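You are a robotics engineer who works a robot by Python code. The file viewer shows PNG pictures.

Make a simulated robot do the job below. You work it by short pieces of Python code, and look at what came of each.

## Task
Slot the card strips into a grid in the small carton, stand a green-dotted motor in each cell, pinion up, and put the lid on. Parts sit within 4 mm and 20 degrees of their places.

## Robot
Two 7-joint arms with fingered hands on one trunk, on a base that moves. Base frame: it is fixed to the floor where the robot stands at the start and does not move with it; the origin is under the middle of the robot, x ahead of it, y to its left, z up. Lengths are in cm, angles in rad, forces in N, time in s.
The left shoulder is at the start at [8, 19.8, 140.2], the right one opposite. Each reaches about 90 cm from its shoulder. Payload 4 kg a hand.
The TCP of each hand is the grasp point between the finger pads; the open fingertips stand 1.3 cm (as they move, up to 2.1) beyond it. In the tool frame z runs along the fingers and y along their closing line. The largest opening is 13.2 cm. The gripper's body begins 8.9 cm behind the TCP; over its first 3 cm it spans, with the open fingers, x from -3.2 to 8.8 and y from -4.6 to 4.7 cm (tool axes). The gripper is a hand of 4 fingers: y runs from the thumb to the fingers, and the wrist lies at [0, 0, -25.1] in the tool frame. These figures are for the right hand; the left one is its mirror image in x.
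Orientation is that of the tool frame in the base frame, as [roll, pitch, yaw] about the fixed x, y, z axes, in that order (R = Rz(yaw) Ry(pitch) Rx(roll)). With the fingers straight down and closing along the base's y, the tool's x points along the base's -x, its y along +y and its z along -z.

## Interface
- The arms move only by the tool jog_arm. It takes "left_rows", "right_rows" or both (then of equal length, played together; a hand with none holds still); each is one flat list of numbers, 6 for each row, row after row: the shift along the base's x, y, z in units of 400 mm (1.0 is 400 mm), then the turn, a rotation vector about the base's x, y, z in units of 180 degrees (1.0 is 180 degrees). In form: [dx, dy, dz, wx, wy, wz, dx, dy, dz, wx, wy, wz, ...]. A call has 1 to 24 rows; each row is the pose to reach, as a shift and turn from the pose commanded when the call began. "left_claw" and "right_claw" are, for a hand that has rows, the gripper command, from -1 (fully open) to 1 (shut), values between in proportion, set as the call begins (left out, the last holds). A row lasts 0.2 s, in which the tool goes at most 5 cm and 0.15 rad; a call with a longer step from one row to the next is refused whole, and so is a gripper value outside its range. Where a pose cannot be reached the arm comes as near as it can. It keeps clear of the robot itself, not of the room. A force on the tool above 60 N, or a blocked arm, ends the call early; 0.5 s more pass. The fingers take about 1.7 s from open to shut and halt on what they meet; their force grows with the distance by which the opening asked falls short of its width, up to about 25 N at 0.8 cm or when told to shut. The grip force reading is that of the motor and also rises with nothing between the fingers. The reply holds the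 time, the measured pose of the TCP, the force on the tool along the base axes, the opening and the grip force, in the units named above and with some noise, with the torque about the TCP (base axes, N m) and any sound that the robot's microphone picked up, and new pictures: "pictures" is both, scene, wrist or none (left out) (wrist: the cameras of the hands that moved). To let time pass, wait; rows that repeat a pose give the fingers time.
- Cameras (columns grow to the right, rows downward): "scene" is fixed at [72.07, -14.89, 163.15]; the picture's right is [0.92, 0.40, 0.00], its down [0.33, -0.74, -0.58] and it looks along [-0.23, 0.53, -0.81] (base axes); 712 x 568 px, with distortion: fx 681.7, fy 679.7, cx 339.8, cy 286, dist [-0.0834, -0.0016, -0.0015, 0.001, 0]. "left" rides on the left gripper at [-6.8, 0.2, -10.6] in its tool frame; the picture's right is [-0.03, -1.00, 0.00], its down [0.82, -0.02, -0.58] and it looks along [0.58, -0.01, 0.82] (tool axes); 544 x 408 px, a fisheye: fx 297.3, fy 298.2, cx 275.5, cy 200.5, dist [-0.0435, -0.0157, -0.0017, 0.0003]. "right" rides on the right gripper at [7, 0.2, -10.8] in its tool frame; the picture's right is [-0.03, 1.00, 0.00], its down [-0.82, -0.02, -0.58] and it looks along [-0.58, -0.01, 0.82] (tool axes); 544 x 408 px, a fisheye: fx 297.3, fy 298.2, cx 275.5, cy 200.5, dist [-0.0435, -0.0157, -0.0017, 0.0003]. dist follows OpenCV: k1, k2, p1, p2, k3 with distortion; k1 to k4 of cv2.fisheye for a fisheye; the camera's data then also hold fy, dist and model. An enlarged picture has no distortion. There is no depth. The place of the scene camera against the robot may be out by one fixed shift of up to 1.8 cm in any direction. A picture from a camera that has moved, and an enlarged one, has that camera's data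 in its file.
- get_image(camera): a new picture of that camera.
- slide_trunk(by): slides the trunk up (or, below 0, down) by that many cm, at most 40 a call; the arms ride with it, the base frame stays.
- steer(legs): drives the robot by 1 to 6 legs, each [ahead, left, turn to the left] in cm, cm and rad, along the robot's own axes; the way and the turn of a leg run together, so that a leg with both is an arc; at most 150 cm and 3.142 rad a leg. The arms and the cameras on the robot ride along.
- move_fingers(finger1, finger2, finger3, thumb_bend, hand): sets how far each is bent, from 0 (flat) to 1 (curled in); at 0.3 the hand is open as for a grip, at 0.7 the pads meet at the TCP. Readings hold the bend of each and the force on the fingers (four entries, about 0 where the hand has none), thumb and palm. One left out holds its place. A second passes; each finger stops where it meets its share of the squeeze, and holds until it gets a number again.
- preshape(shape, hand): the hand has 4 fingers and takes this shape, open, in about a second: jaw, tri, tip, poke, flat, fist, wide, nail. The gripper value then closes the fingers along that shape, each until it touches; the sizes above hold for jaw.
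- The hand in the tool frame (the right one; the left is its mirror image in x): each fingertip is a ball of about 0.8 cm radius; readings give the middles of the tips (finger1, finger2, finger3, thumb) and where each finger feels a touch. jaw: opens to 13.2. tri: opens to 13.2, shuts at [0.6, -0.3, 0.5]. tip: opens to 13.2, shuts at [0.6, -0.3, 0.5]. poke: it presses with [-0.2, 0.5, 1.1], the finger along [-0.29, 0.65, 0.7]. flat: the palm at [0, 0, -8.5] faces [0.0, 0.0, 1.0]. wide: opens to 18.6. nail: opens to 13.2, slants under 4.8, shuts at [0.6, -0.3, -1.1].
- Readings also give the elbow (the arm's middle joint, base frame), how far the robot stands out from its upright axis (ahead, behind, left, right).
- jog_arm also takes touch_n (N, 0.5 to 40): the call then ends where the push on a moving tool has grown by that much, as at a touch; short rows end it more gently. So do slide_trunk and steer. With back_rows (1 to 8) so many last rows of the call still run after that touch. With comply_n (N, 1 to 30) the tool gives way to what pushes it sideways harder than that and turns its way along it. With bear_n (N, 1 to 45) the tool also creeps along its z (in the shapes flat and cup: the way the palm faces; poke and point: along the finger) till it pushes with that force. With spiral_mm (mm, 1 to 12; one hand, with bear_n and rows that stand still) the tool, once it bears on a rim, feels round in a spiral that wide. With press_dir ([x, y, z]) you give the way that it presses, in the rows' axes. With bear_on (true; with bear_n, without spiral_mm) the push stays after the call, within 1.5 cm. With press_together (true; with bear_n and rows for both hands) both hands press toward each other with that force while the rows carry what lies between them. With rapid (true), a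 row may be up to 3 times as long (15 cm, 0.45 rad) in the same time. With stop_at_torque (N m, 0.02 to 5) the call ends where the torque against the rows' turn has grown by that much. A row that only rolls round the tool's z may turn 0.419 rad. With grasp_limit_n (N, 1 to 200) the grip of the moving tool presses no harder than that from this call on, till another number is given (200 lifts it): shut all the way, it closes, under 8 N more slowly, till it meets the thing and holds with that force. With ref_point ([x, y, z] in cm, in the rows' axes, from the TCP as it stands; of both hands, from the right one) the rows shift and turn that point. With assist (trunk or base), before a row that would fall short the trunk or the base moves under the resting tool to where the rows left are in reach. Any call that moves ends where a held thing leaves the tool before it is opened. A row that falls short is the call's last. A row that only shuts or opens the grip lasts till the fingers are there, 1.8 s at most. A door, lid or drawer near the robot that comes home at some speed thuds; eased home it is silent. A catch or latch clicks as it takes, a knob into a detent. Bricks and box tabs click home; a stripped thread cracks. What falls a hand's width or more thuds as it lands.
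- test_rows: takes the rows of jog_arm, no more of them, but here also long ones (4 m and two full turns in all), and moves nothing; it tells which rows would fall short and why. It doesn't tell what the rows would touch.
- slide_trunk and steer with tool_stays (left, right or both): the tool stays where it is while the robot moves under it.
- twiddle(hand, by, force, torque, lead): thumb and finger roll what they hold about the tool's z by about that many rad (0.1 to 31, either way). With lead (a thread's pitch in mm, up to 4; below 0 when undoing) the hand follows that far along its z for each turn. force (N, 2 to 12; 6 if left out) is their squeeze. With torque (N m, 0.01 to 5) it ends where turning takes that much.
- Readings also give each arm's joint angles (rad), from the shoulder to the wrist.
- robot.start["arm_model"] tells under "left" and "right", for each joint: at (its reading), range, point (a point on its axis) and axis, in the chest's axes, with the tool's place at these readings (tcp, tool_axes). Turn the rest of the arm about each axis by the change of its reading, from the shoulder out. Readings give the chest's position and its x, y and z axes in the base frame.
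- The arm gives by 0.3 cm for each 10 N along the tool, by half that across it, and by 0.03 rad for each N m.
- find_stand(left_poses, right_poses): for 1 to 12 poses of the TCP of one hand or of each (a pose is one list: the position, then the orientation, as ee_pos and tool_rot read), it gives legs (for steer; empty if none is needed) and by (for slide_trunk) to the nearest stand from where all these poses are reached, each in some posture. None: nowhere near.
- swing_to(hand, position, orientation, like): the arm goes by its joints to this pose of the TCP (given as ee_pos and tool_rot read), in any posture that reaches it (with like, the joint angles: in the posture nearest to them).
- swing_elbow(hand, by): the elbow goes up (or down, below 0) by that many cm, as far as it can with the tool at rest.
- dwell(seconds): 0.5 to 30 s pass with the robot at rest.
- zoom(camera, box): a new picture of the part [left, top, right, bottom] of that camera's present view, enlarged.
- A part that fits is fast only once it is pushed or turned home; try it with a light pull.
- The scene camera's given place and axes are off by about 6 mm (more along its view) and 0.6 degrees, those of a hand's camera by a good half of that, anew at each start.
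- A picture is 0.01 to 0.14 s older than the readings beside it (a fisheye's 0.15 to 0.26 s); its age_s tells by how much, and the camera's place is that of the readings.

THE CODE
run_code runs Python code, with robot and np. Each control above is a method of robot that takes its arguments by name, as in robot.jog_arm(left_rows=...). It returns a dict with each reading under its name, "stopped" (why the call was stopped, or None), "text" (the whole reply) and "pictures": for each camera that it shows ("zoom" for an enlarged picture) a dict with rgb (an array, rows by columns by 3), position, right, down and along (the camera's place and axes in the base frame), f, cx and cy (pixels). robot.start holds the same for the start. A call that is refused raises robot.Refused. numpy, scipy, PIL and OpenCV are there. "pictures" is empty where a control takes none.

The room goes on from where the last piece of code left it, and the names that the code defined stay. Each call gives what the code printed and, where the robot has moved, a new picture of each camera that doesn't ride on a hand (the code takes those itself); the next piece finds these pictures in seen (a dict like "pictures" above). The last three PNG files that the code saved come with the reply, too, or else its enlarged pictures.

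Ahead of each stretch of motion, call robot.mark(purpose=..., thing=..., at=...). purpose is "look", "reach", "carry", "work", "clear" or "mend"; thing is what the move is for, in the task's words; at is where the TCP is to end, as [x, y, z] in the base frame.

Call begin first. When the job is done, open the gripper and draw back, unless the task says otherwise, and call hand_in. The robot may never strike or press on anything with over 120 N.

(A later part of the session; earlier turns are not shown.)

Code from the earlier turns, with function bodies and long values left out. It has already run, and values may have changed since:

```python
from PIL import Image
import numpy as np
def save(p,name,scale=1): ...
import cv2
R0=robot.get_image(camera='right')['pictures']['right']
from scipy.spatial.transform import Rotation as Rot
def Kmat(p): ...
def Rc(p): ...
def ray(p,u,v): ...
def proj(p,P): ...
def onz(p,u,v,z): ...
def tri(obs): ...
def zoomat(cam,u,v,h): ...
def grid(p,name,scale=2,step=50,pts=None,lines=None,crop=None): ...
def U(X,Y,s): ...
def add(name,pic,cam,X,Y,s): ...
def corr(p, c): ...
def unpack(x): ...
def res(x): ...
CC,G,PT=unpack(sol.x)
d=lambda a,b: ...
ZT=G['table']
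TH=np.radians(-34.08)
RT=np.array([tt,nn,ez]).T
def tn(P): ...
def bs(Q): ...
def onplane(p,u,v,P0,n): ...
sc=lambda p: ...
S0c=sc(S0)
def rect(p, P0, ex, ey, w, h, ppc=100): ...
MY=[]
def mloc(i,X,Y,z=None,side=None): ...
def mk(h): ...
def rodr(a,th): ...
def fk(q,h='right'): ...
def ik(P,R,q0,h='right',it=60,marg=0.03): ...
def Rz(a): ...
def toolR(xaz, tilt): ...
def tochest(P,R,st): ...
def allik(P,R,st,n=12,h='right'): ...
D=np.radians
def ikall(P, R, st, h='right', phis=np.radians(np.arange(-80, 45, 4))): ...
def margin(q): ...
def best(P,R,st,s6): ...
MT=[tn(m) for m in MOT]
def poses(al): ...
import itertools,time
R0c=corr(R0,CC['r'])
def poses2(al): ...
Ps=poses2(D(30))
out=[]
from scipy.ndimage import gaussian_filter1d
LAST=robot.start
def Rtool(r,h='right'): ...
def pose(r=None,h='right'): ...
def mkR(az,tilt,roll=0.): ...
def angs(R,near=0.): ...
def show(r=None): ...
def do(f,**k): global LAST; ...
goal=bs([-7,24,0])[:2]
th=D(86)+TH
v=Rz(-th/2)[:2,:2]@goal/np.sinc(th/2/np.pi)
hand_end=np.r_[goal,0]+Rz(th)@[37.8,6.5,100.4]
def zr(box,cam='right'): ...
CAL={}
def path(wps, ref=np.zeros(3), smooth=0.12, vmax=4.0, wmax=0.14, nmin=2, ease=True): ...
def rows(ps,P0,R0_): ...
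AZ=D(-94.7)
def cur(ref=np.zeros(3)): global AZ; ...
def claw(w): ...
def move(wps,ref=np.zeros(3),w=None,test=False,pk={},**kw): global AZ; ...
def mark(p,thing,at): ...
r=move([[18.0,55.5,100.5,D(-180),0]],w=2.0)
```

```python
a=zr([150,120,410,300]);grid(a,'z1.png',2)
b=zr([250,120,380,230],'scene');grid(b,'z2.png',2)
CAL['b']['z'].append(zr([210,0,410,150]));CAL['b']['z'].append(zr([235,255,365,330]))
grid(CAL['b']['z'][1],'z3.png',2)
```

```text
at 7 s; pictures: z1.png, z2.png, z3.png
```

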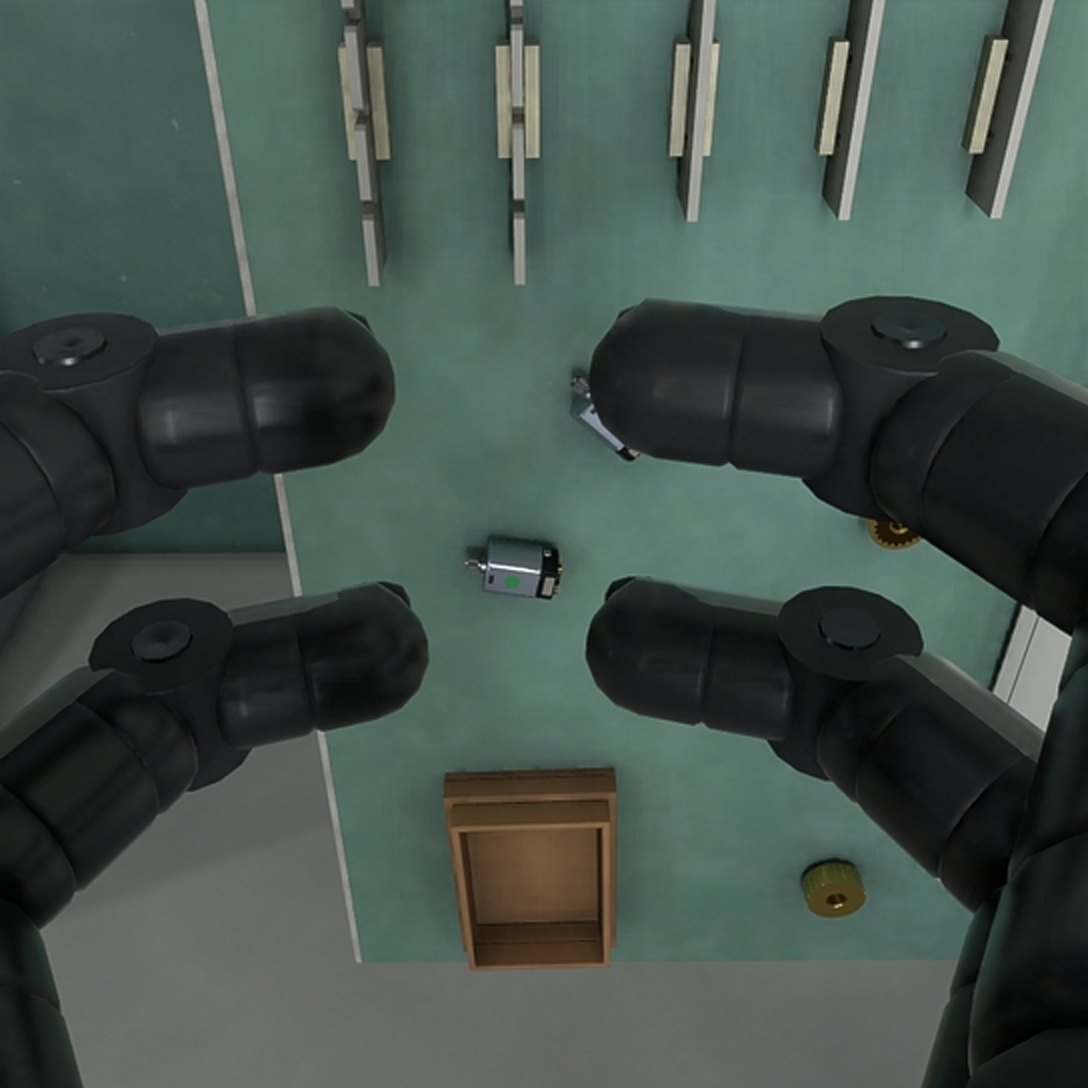

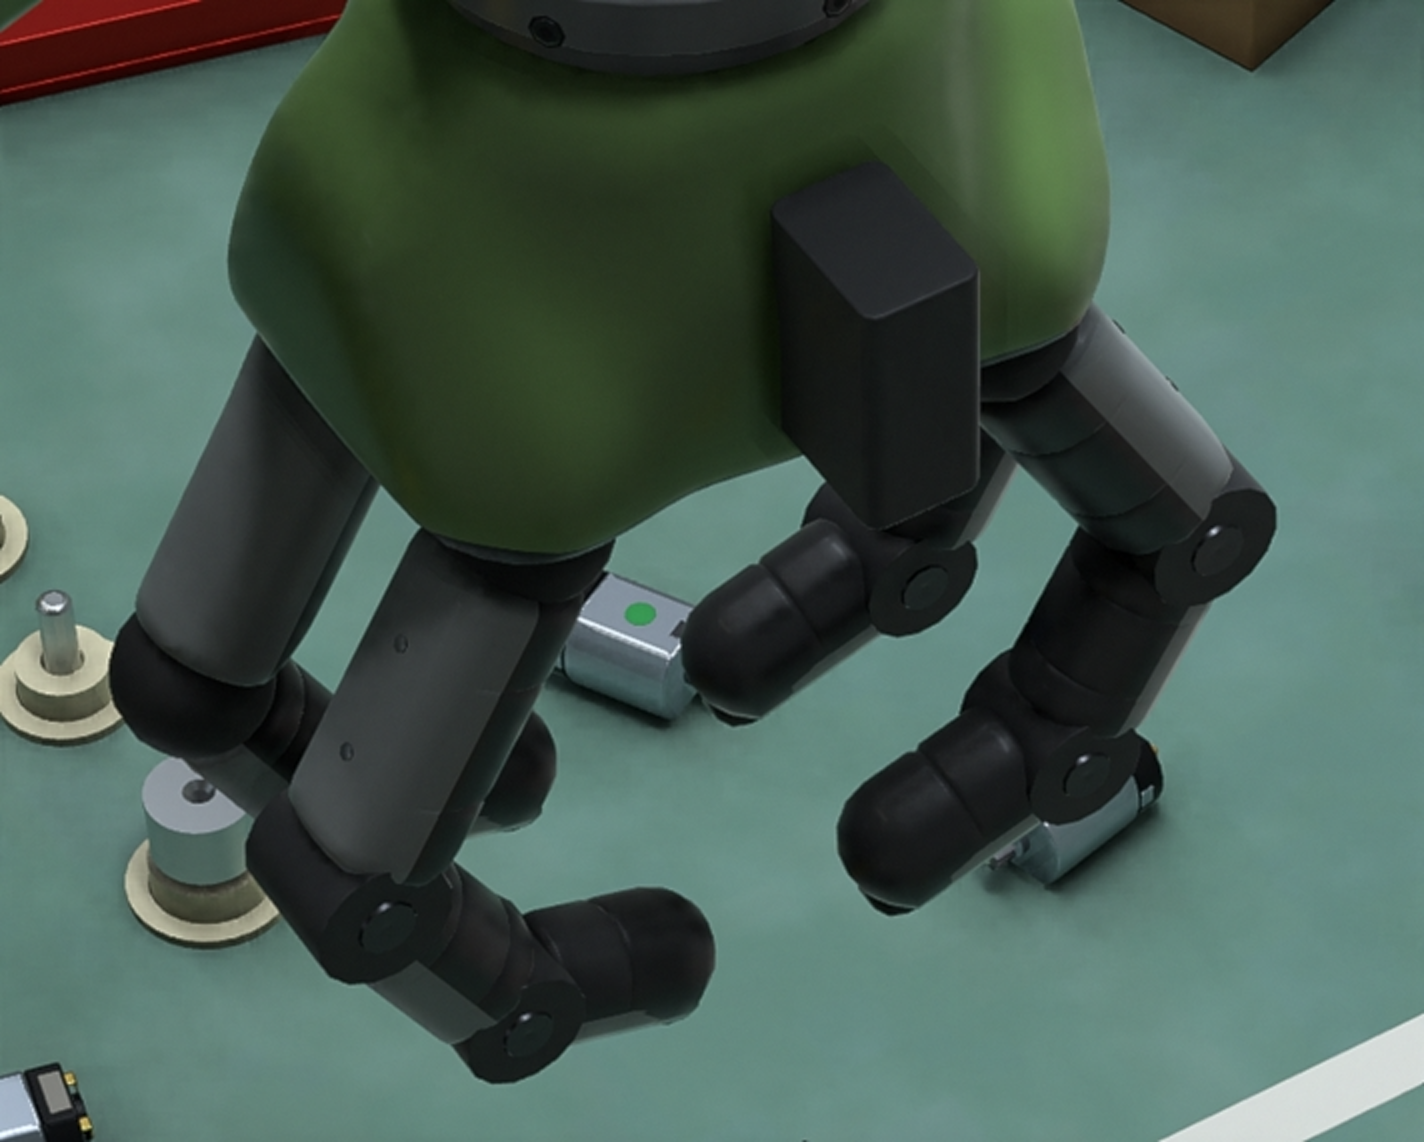

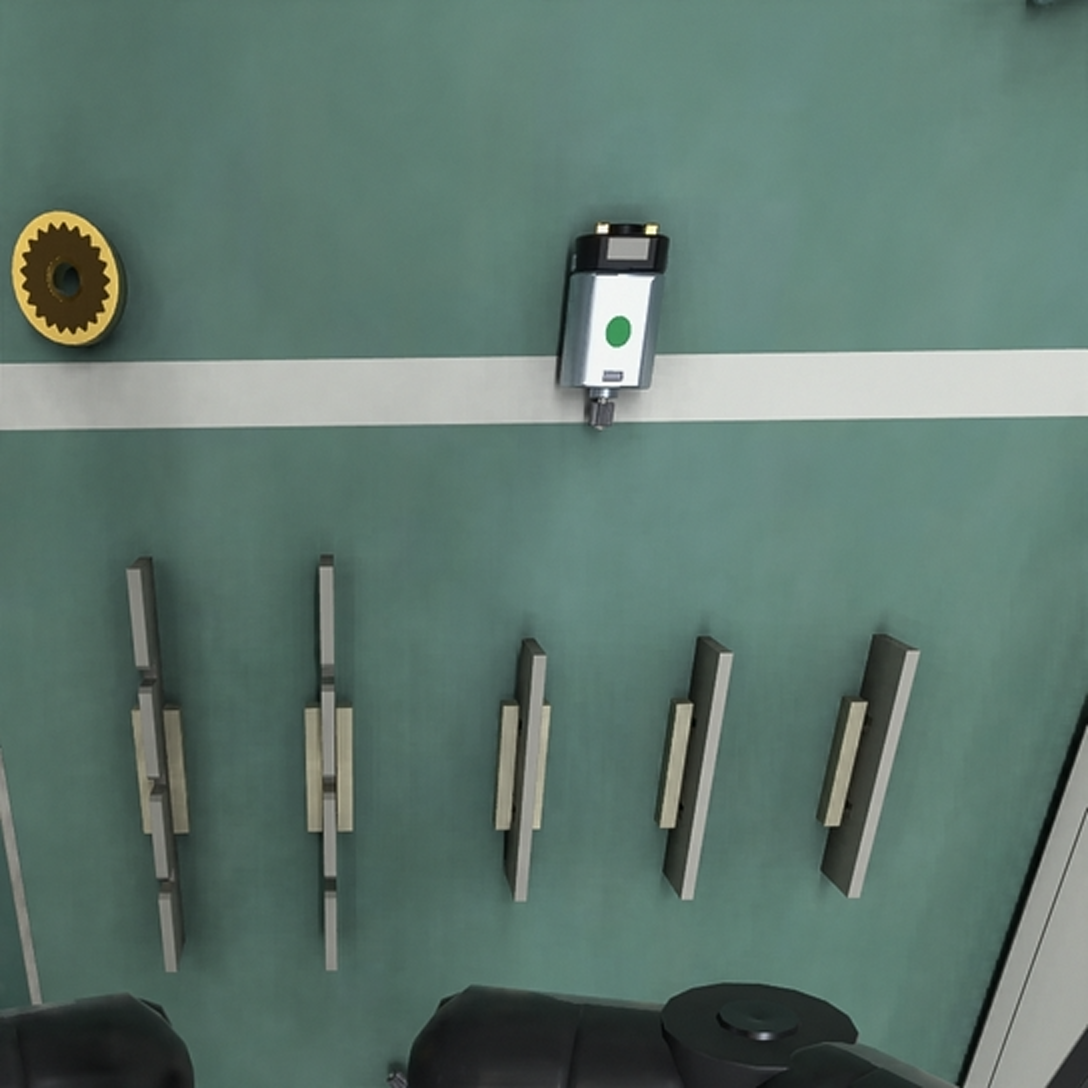

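```python
for k in range(5):
    r=robot.get_image(camera='right');p=r['pictures']['right'];print(list(r.keys())[:6],r.get('right_ee_pos'),p['position'],p['along'],r.get('clock'))
print(r['text'])
for z in CAL['b']['z']+[a]: print(z['position'],z['along'])
P,R=pose();bb=sc(b);Pb=bs(P);Rb=RT@R
for X,Y in [(873,318),(978,272),(873,530),(978,485),(773,207),(880,163),(783,425)]:
    print((X,Y),[(Rb.T@(onplane(bb,*U(X,Y,2),Pb+Rb[:,1]*y,Rb[:,1])-Pb)).round(2) for y in (-1,1)])
```

```text
['stopped', 'text', 'taken', 'pictures'] None [ 40.23  39.89 111.37] [ 0.468 -0.337 -0.817] None
['stopped', 'text', 'taken', 'pictures'] None [ 40.23  39.89 111.37] [ 0.468 -0.337 -0.817] None
['stopped', 'text', 'taken', 'pictures'] None [ 40.23  39.89 111.37] [ 0.468 -0.337 -0.817] None
['stopped', 'text', 'taken', 'pictures'] None [ 40.23  39.89 111.37] [ 0.468 -0.337 -0.817] None
['stopped', 'text', 'taken', 'pictures'] None [ 40.23  39.89 111.37] [ 0.468 -0.337 -0.817] None
taken
[ 40.23  39.89 111.37] [ 0.468 -0.337 -0.817]
[ 40.23  39.89 111.37] [ 0.468 -0.337 -0.817]
[ 40.23  39.89 111.37] [ 0.468 -0.337 -0.817]
[ 40.23  39.89 111.37] [ 0.468 -0.337 -0.817]
(873, 318) [array([ -5.59,  -1.  , -13.68]), array([ -2.28,   1.  , -10.05])]
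(978, 272) [array([ -7.59,  -1.  , -15.87]), array([ -4.42,   1.  , -12.4 ])]
(873, 530) [array([ -5.55,  -1.  , -10.65]), array([-2.23,  1.  , -6.8 ])]
(978, 485) [array([ -7.61,  -1.  , -13.02]), array([-4.44,  1.  , -9.34])]
(773, 207) [array([ -3.62,  -1.  , -13.64]), array([ -0.16,   1.  , -10.01])]
(880, 163) [array([ -5.76,  -1.  , -15.87]), array([ -2.46,   1.  , -12.4 ])]
(783, 425) [array([ -3.71,  -1.  , -10.65]), array([-0.26,  1.  , -6.8 ])]
at 7 s; pictures: none, as the robot has not moved
```

```python
mark('reach','long card strip',[18.4,55.4,85])
do(robot.preshape,shape='jaw',hand='right');do(robot.slide_trunk,by=-11)
r=move([[18.4,55.4,85,D(-180),0]],w=1.4,pk=dict(nmin=8),pictures='none');print(r['right_fingertips'],r['right_bend'])
CAL['c']=dict(r=LAST,full=robot.get_image(camera='right')['pictures']['right'],z=[zr([150,10,410,290]),zr([230,130,330,270])])
grid(CAL['c']['full'],'z1.png',2);grid(CAL['c']['z'][0],'z2.png',2)
b=zr([250,200,380,340],'scene');grid(b,'z3.png',2)
```

```text
t=7.6 stop None | P [ 17.89  55.31 100.52] ang [-179.9   -0.3    0.3] F [ 0.1  0.3 -0.4] w 12.62 ff [0.1, 0.0, 0.0, 0.0, 0.0, 0.0] q [ 0.08 -0.82  1.17  1.72  1.83  2.88  1.66]
t=9.4 stop None | P [17.9  55.47 89.57] ang [-179.9   -0.3    0.3] F [-0.3  0.3 -1.7] w 13.18 ff [0.0, 0.0, 0.1, 0.0, 0.1, 0.0] q [ 0.08 -0.8   1.13  1.74  1.82  2.88  1.66]
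t=11.5 stop None | P [18.28 55.2  84.92] ang [-179.9    0.2    0.1] F [ 0.2  0.6 -0.2] w 1.68 ff [0.0, 0.0, 0.0, 0.0, 0.1, 0.1] q [ 0.11 -0.72  0.9   1.78  2.1   2.57  1.91]
[[1.74, 1.67, 0.46], [-1.81, 1.57, 0.51], [-1.82, -1.6, 0.61], [1.74, -1.73, 0.65]] [0.65, 0.65, 0.65, 0.64]
at 11 s; pictures: scene, z1.png, z2.png, z3.png
```

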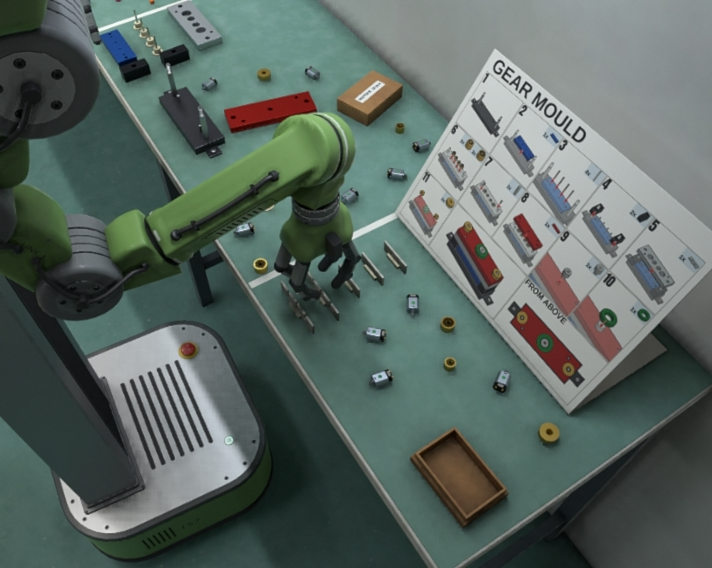

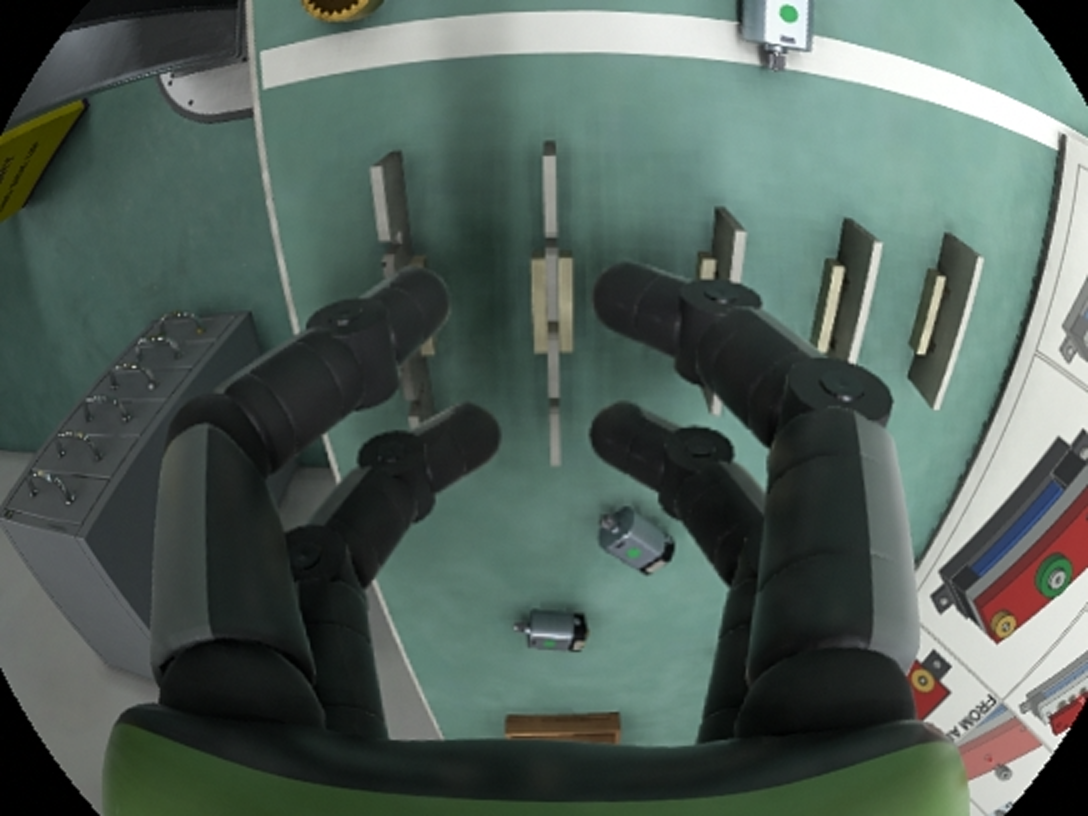

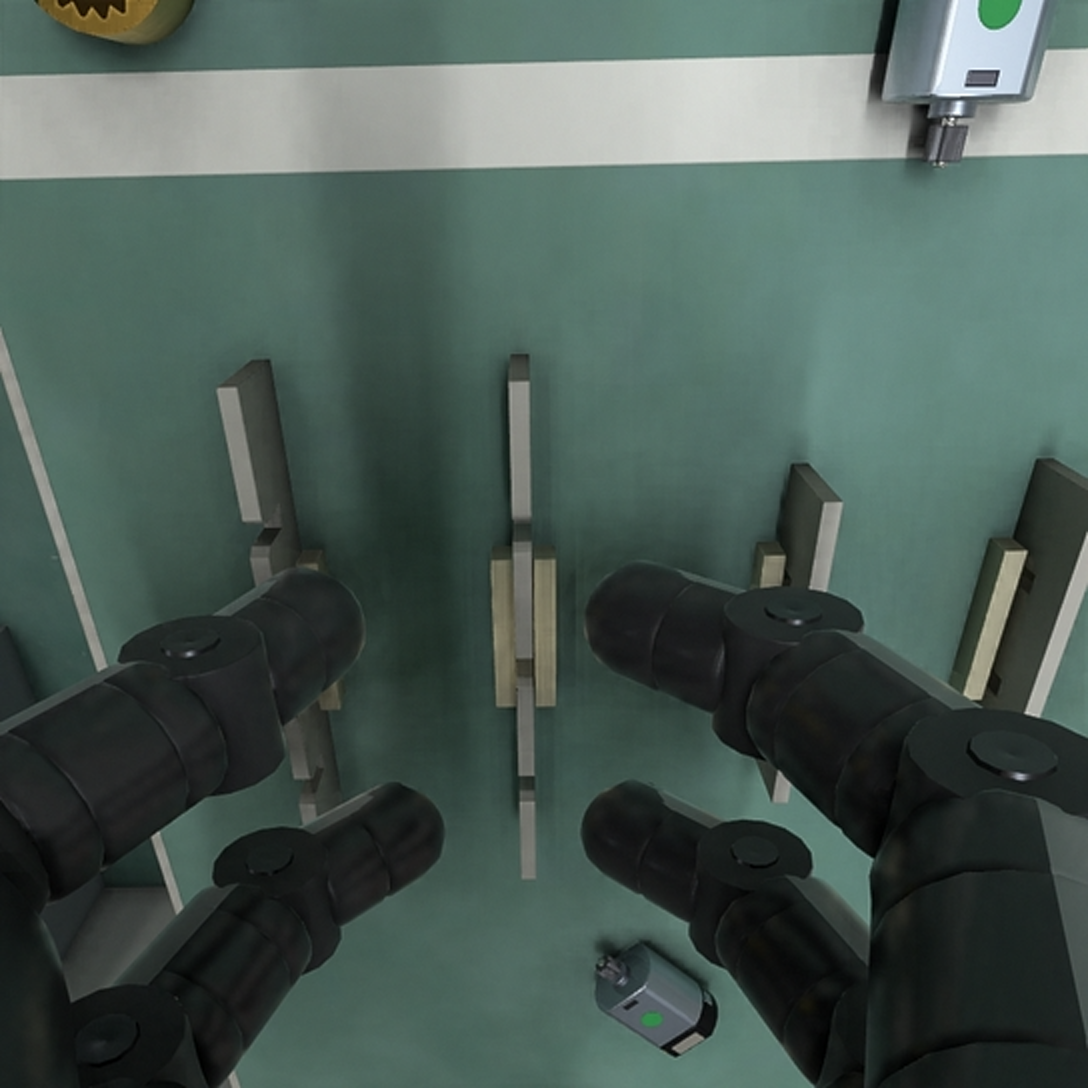

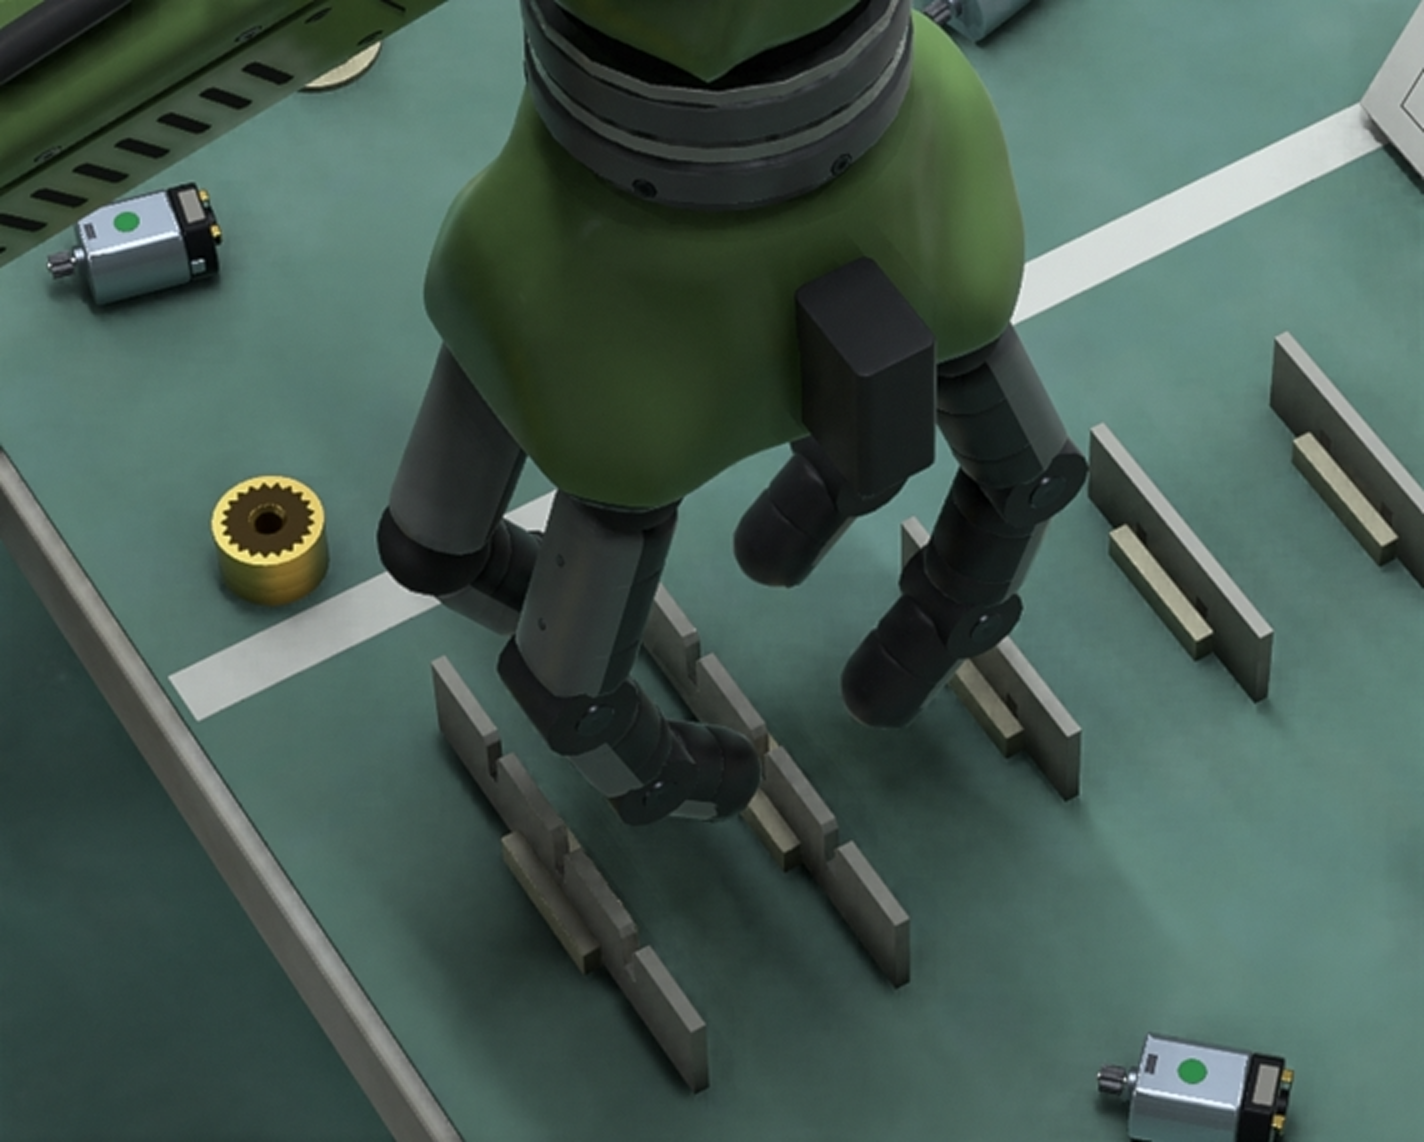

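```python
def dots(p,minA=20):
    im=p['rgb'].astype(int);m=((im[...,1]-im[...,0]>55)&(im[...,1]-im[...,2]>35)).astype(np.uint8)
    n,lab,st,cen=cv2.connectedComponentsWithStats(m);H,W=m.shape
    return [(cen[k],st[k,4]) for k in range(1,n) if st[k,4]>minA and st[k,0]>0 and st[k,1]>0 and st[k,0]+st[k,2]<W and st[k,1]+st[k,3]<H]
def silh(p,C,r,angles,span=0.3,sign=1):
    # edge points of a dark ball; angles in the picture (0 = right, 90 = down)
    g=cv2.GaussianBlur(p['rgb'][...,1].astype(np.float32),(0,0),0.8)
    o=np.array(p['position']);d=C-o;L=np.linalg.norm(d);d/=L;ex=np.cross(p['down'],d);ex/=np.linalg.norm(ex);ey=np.cross(d,ex)
    out=[]
    for a in np.radians(angles):
        rs=np.linspace(r-span,r+span,121);uv=proj(p,C+rs[:,None]*(np.cos(a)*ex+np.sin(a)*ey)).astype(np.float32)
        v=cv2.remap(g,uv[None,:,0],uv[None,:,1],cv2.INTER_LINEAR)[0];dv=gaussian_filter1d(v,1.5,order=1)*sign;k=np.argmax(dv)
        out.append(uv[k])
    return np.array(out)
ZF=zr([305,250,350,295],'scene');ZH=zr([200,115,345,250])
P,R=pose();tips=np.array(LAST['right_fingertips']);TB=bs(P+tips@R.T)
SIL=[]
for pic,q,lst in [(ZF,sc(ZF),[(0,np.arange(90,235,12)),(1,np.arange(60,220,12)),(2,np.arange(-100,-40,12))]),(ZH,ZH,[(0,np.arange(120,265,12)),(1,np.arange(120,240,12)),(2,np.arange(-60,60,12)),(3,np.arange(-40,30,10))])]:
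    im=cv2.resize(pic['rgb'],None,fx=2,fy=2,interpolation=cv2.INTER_CUBIC)
    for k,an in lst:
        e=silh(q,TB[k],0.8,an,0.4);SIL.append((pic,k,e))
        for u,v in e: cv2.circle(im,(int(u*2+1),int(v*2+1)),3,(255,0,0),-1)
        u,v=proj(q,TB[k])[0];cv2.circle(im,(int(u*2+1),int(v*2+1)),3,(255,255,0),-1)
    Image.fromarray(im).save('z1.png' if pic is ZF else 'z2.png')
grid(CAL['a']['z'][0],'z3.png',2)
```

```text
at 11 s; pictures: z1.png, z2.png, z3.png
```

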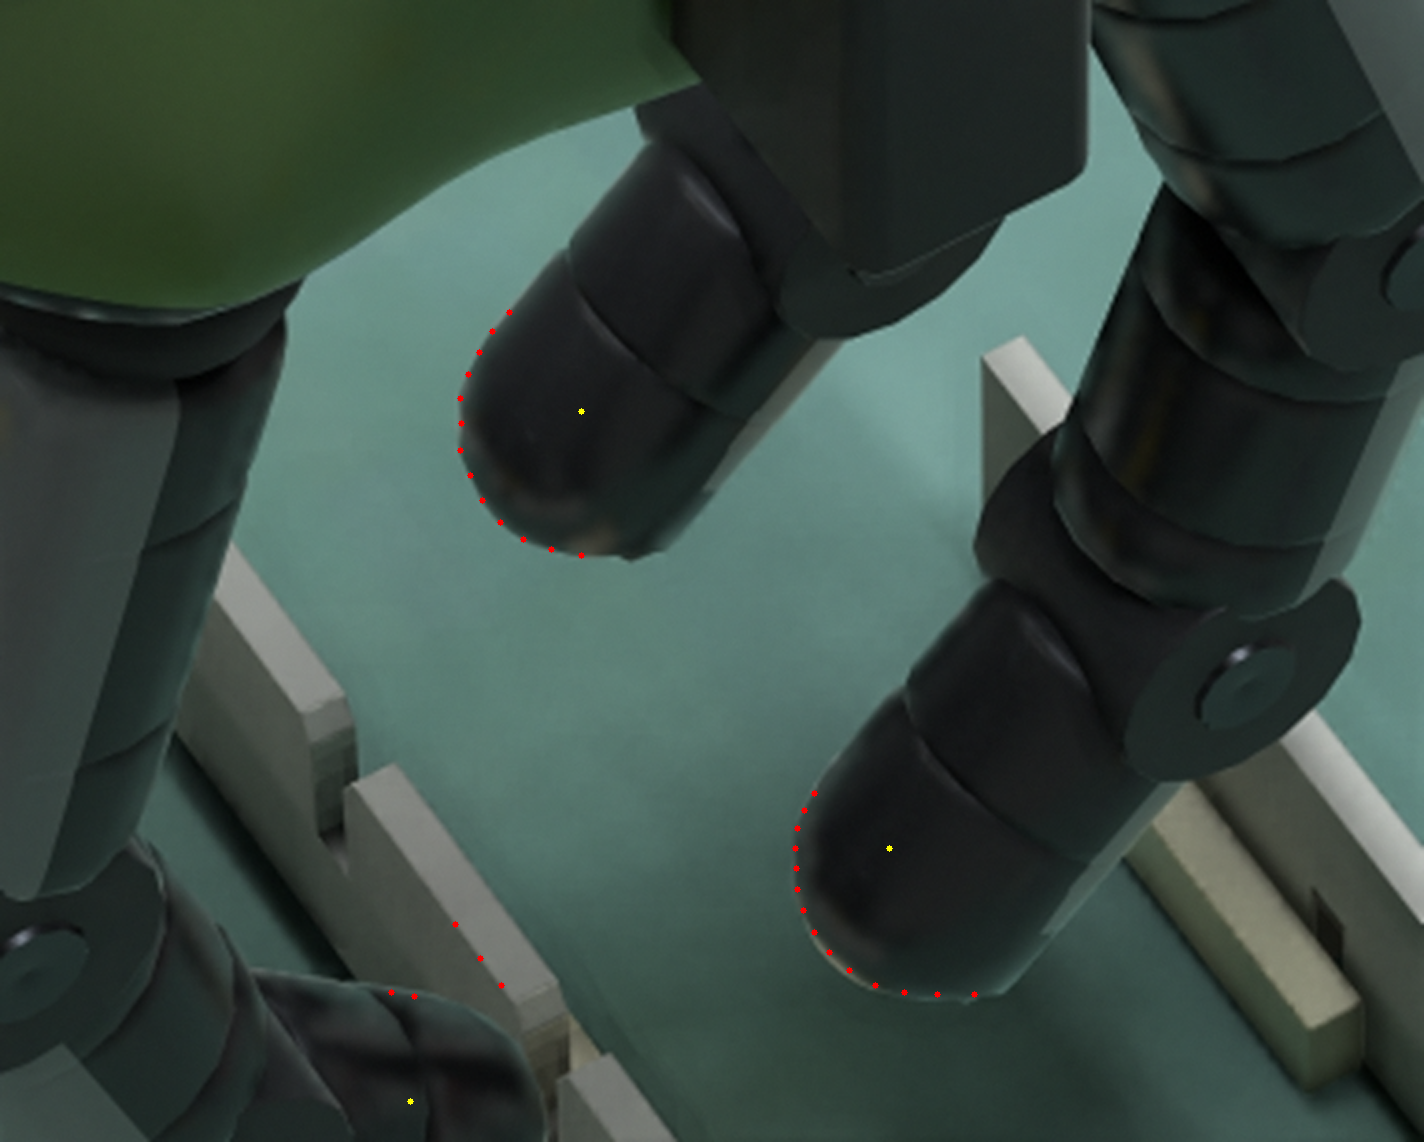

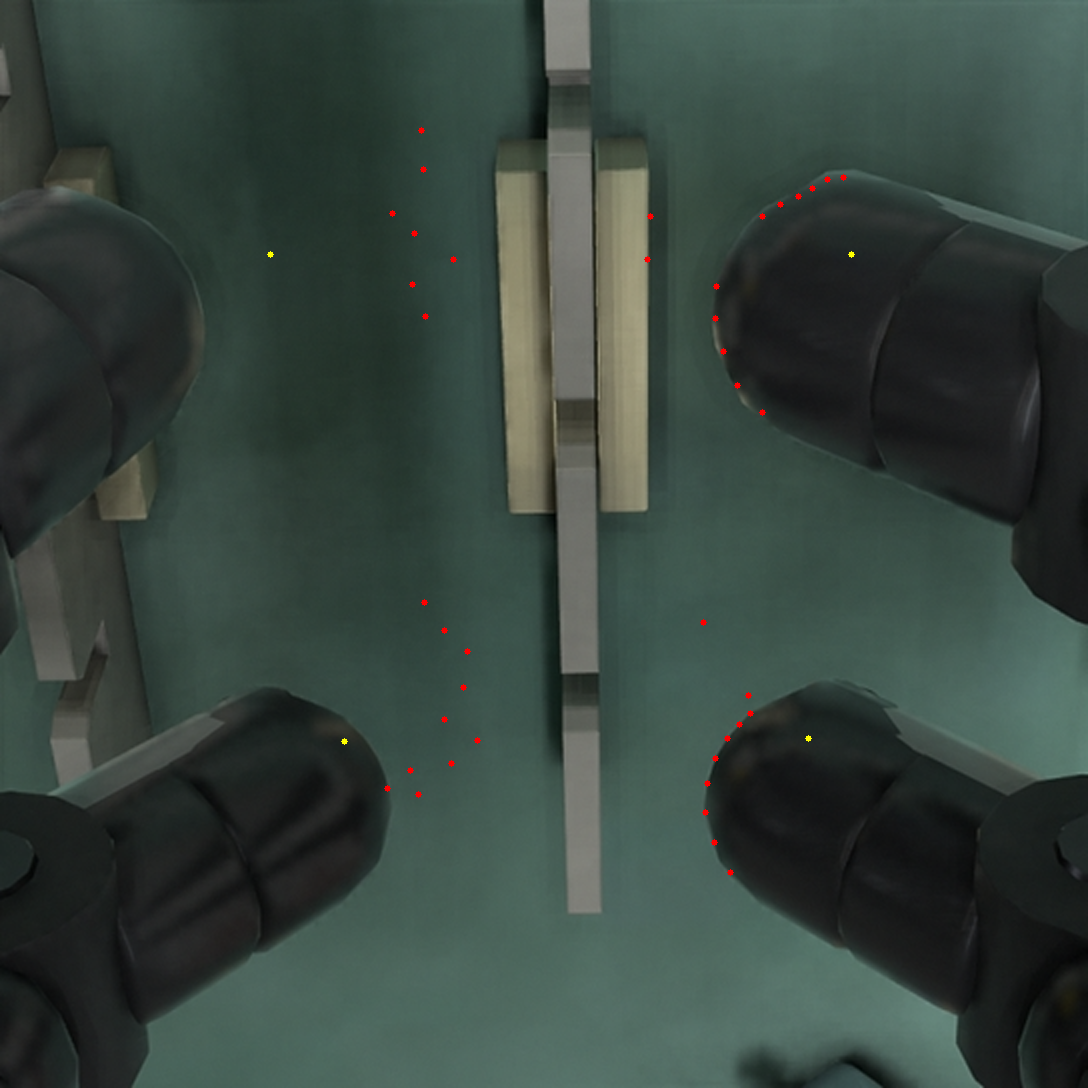

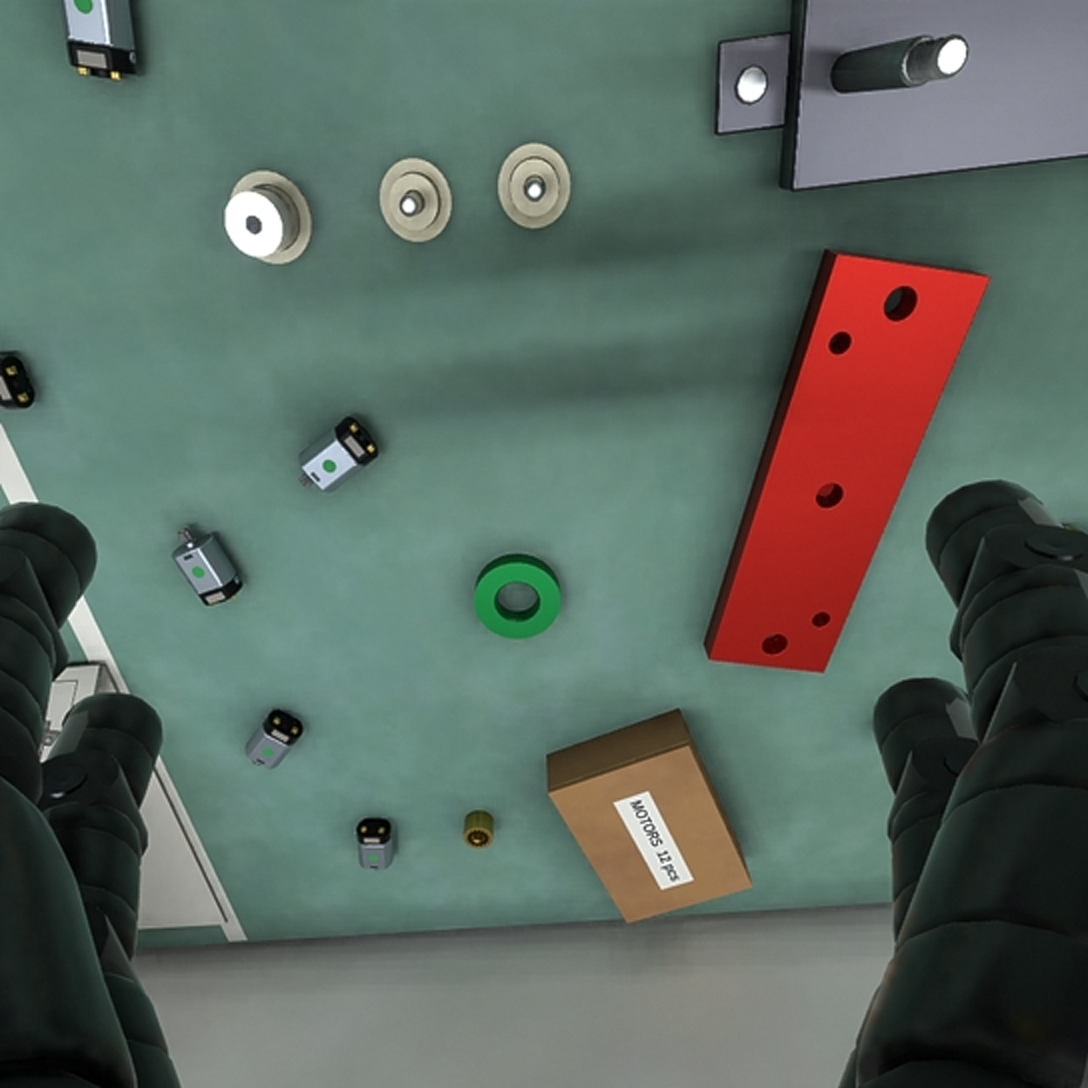

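```python
r=do(robot.dwell,seconds=0.5);print(r['right_fingertips'])
ZF=zr([300,250,355,300],'scene');ZH=zr([200,115,345,250]);ZH2=zr([150,10,410,290])
P,R=pose();tips=np.array(LAST['right_fingertips']);TB=bs(P+tips@R.T)
SIL=[]
for pic,q,lst in [(ZF,sc(ZF),[(0,np.arange(100,215,10)),(1,np.arange(100,200,10)),(2,np.arange(-70,30,10))]),(ZH,corr(ZH,np.array([0.05,-0.4,0,0,0,0])),[(0,np.arange(120,240,10)),(1,np.arange(130,240,10)),(2,np.arange(-60,50,10)),(3,np.arange(-60,50,10))])]:
    im=cv2.resize(pic['rgb'],None,fx=2,fy=2,interpolation=cv2.INTER_CUBIC)
    for k,an in lst:
        e=silh(q,TB[k],0.8,an,0.25);SIL.append((pic,k,e))
        for u,v in e: cv2.circle(im,(int(u*2+1),int(v*2+1)),3,(255,0,0),-1)
        u,v=proj(q,TB[k])[0];cv2.circle(im,(int(u*2+1),int(v*2+1)),3,(255,255,0),-1)
    Image.fromarray(im).save('z1.png' if pic is ZF else 'z2.png')
grid(ZH2,'z3.png',2)
```

```text
t=12.0 stop None | P [18.26 55.2  84.92] ang [-179.9    0.2    0.1] F [-0.6  0.1  0.8] w 1.28 ff [0.0, 0.1, 0.0, 0.0, 0.1, 0.1] q [ 0.11 -0.72  0.9   1.78  2.1   2.57  1.91]
[[1.8, 1.07, 0.34], [-1.78, 1.02, 0.34], [-1.82, -0.97, 0.42], [1.87, -1.31, 0.39]]
at 12 s; pictures: scene, z1.png, z2.png, z3.png
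```

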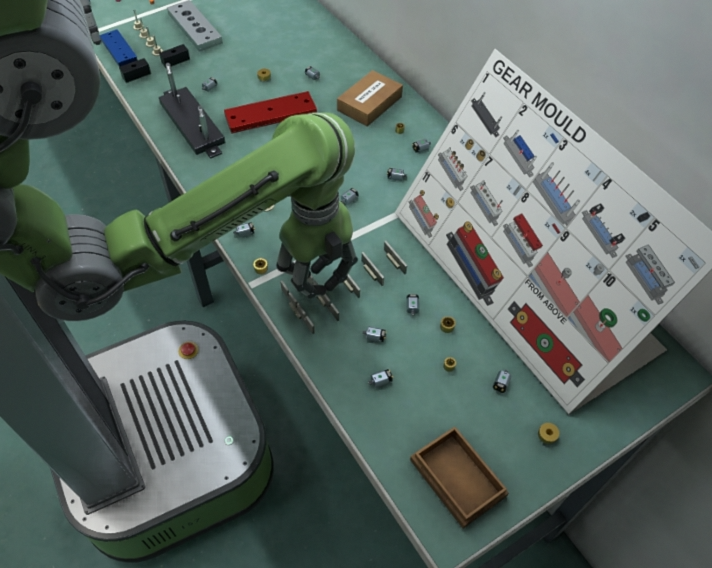

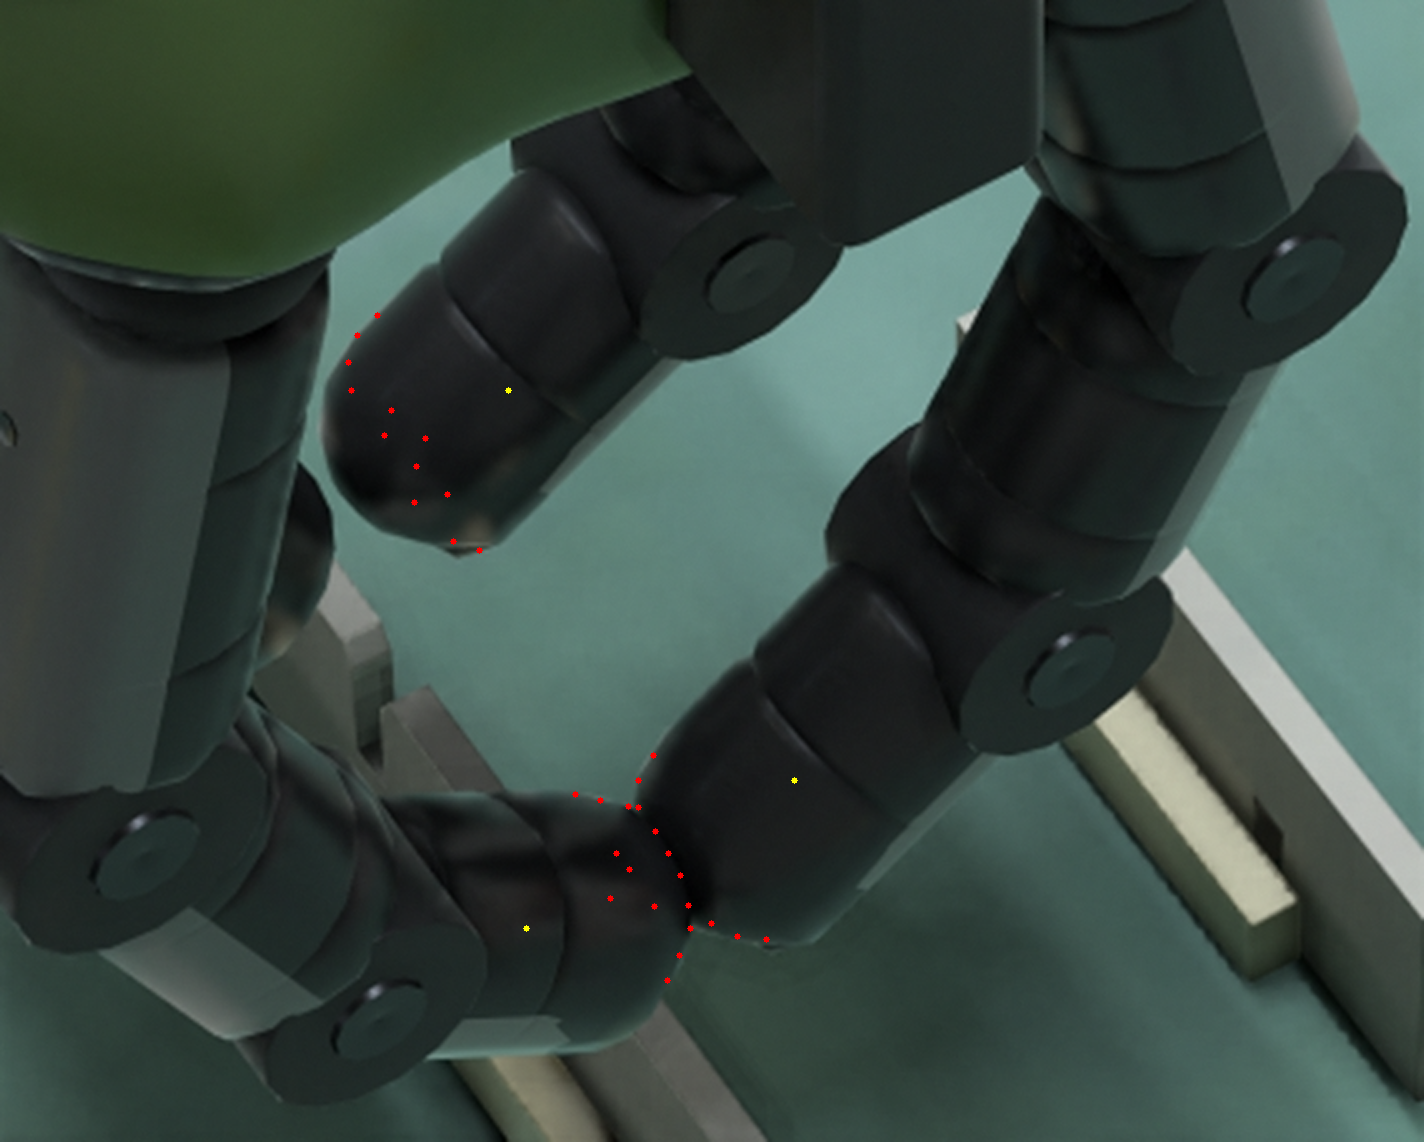

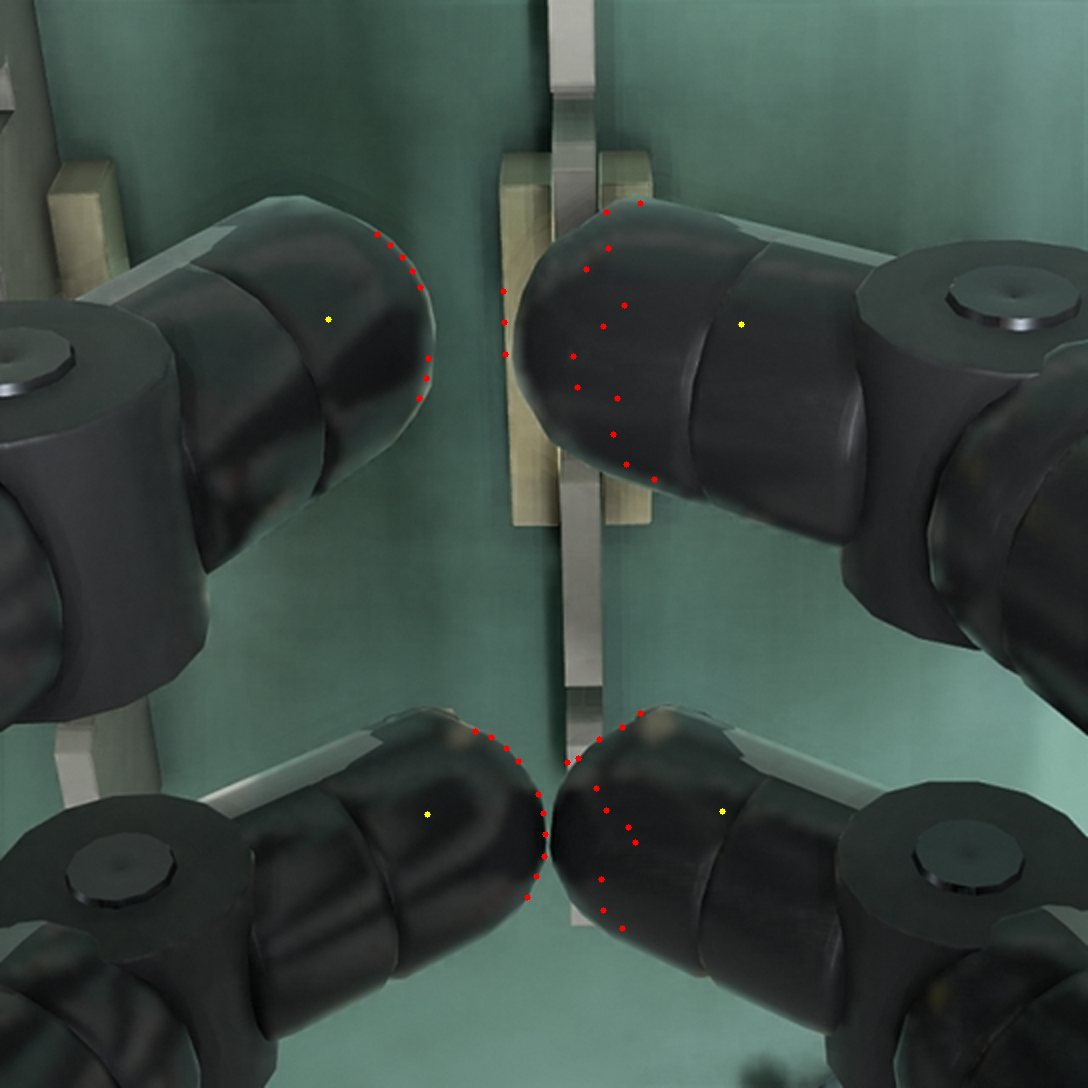

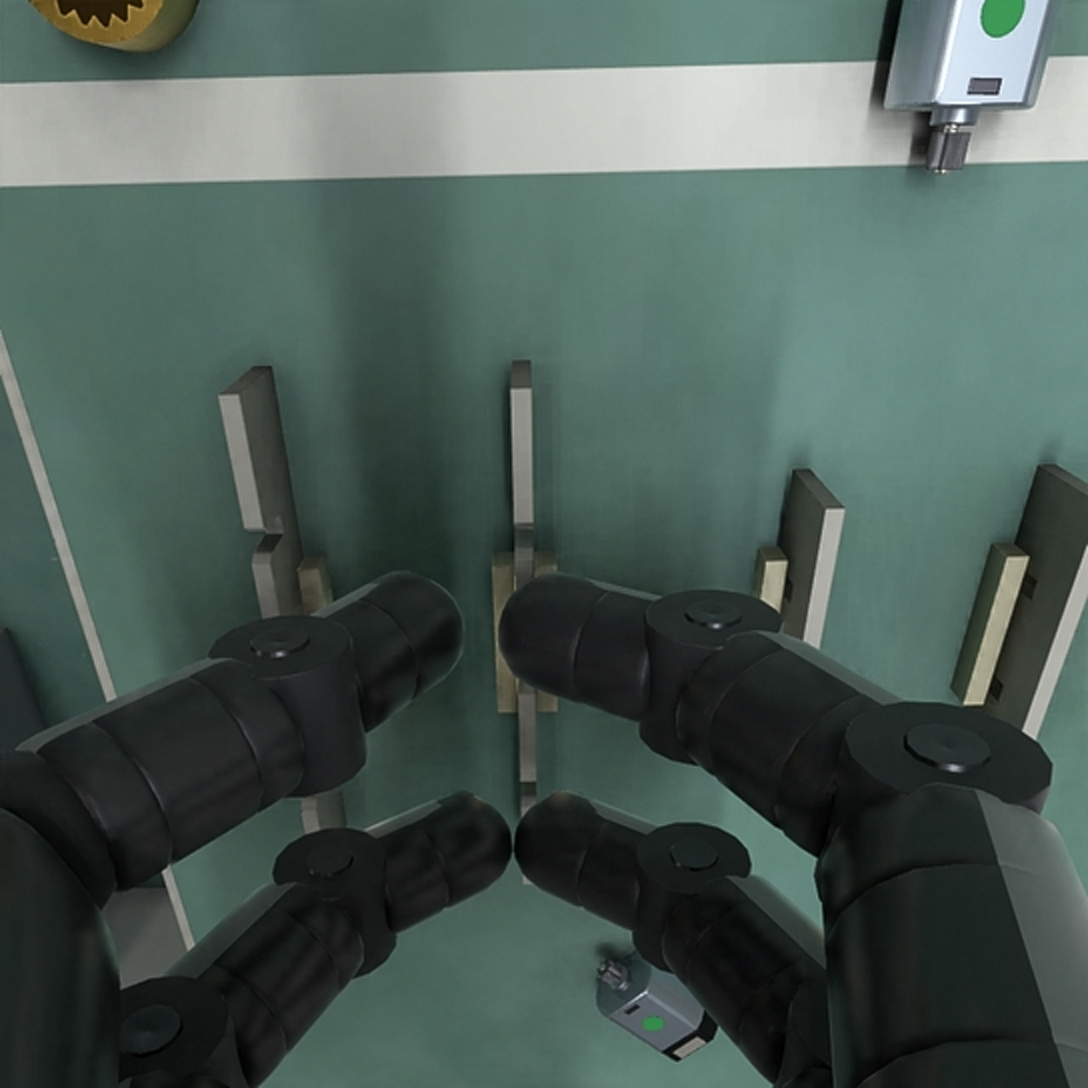

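```python
r=do(robot.dwell,seconds=1.0);print(r['right_fingertips'],r['right_bend'],r['right_gripper_force'])
ZF=zr([300,250,355,300],'scene');ZH=zr([200,115,345,250]);ZH2=zr([150,10,410,290])
def tipfit():
  global SIL
  P,R=pose();tips=np.array(LAST['right_fingertips']);TB=bs(P+tips@R.T)
  SIL=[]
  for pic,q,lst in [(ZF,sc(ZF),[(0,np.arange(100,215,10)),(1,np.arange(100,200,10)),(2,np.arange(-70,30,10))]),(ZH,corr(ZH,np.array([0.1,-0.45,0,0,0,0])),[(0,np.arange(120,240,10)),(1,np.arange(130,240,10)),(2,np.arange(-60,50,10)),(3,np.arange(-60,50,10))])]:
    im=cv2.resize(pic['rgb'],None,fx=2,fy=2,interpolation=cv2.INTER_CUBIC)
    for k,an in lst:
        e=silh(q,TB[k],0.8,an,0.25);SIL.append((pic,k,e))
        for u,v in e: cv2.circle(im,(int(u*2+1),int(v*2+1)),3,(255,0,0),-1)
        u,v=proj(q,TB[k])[0];cv2.circle(im,(int(u*2+1),int(v*2+1)),3,(255,255,0),-1)
    Image.fromarray(im).save('z1.png' if pic is ZF else 'z2.png')
tipfit();grid(ZH2,'z3.png',2)
```

```text
t=13.0 stop None | P [18.25 55.2  84.92] ang [-179.9    0.2    0.1] F [ 0.9  0.3 -0.1] w 1.4 ff [0.0, 0.0, 0.0, 0.1, 0.1, 0.1] q [ 0.11 -0.72  0.9   1.78  2.1   2.57  1.91]
[[1.83, 1.45, 0.5], [-1.78, 1.43, 0.53], [-1.78, -1.55, 0.51], [1.82, -1.53, 0.53]] [0.66, 0.66, 0.66, 0.66] 0.1
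at 13 s; pictures: scene, z1.png, z2.png, z3.png
```

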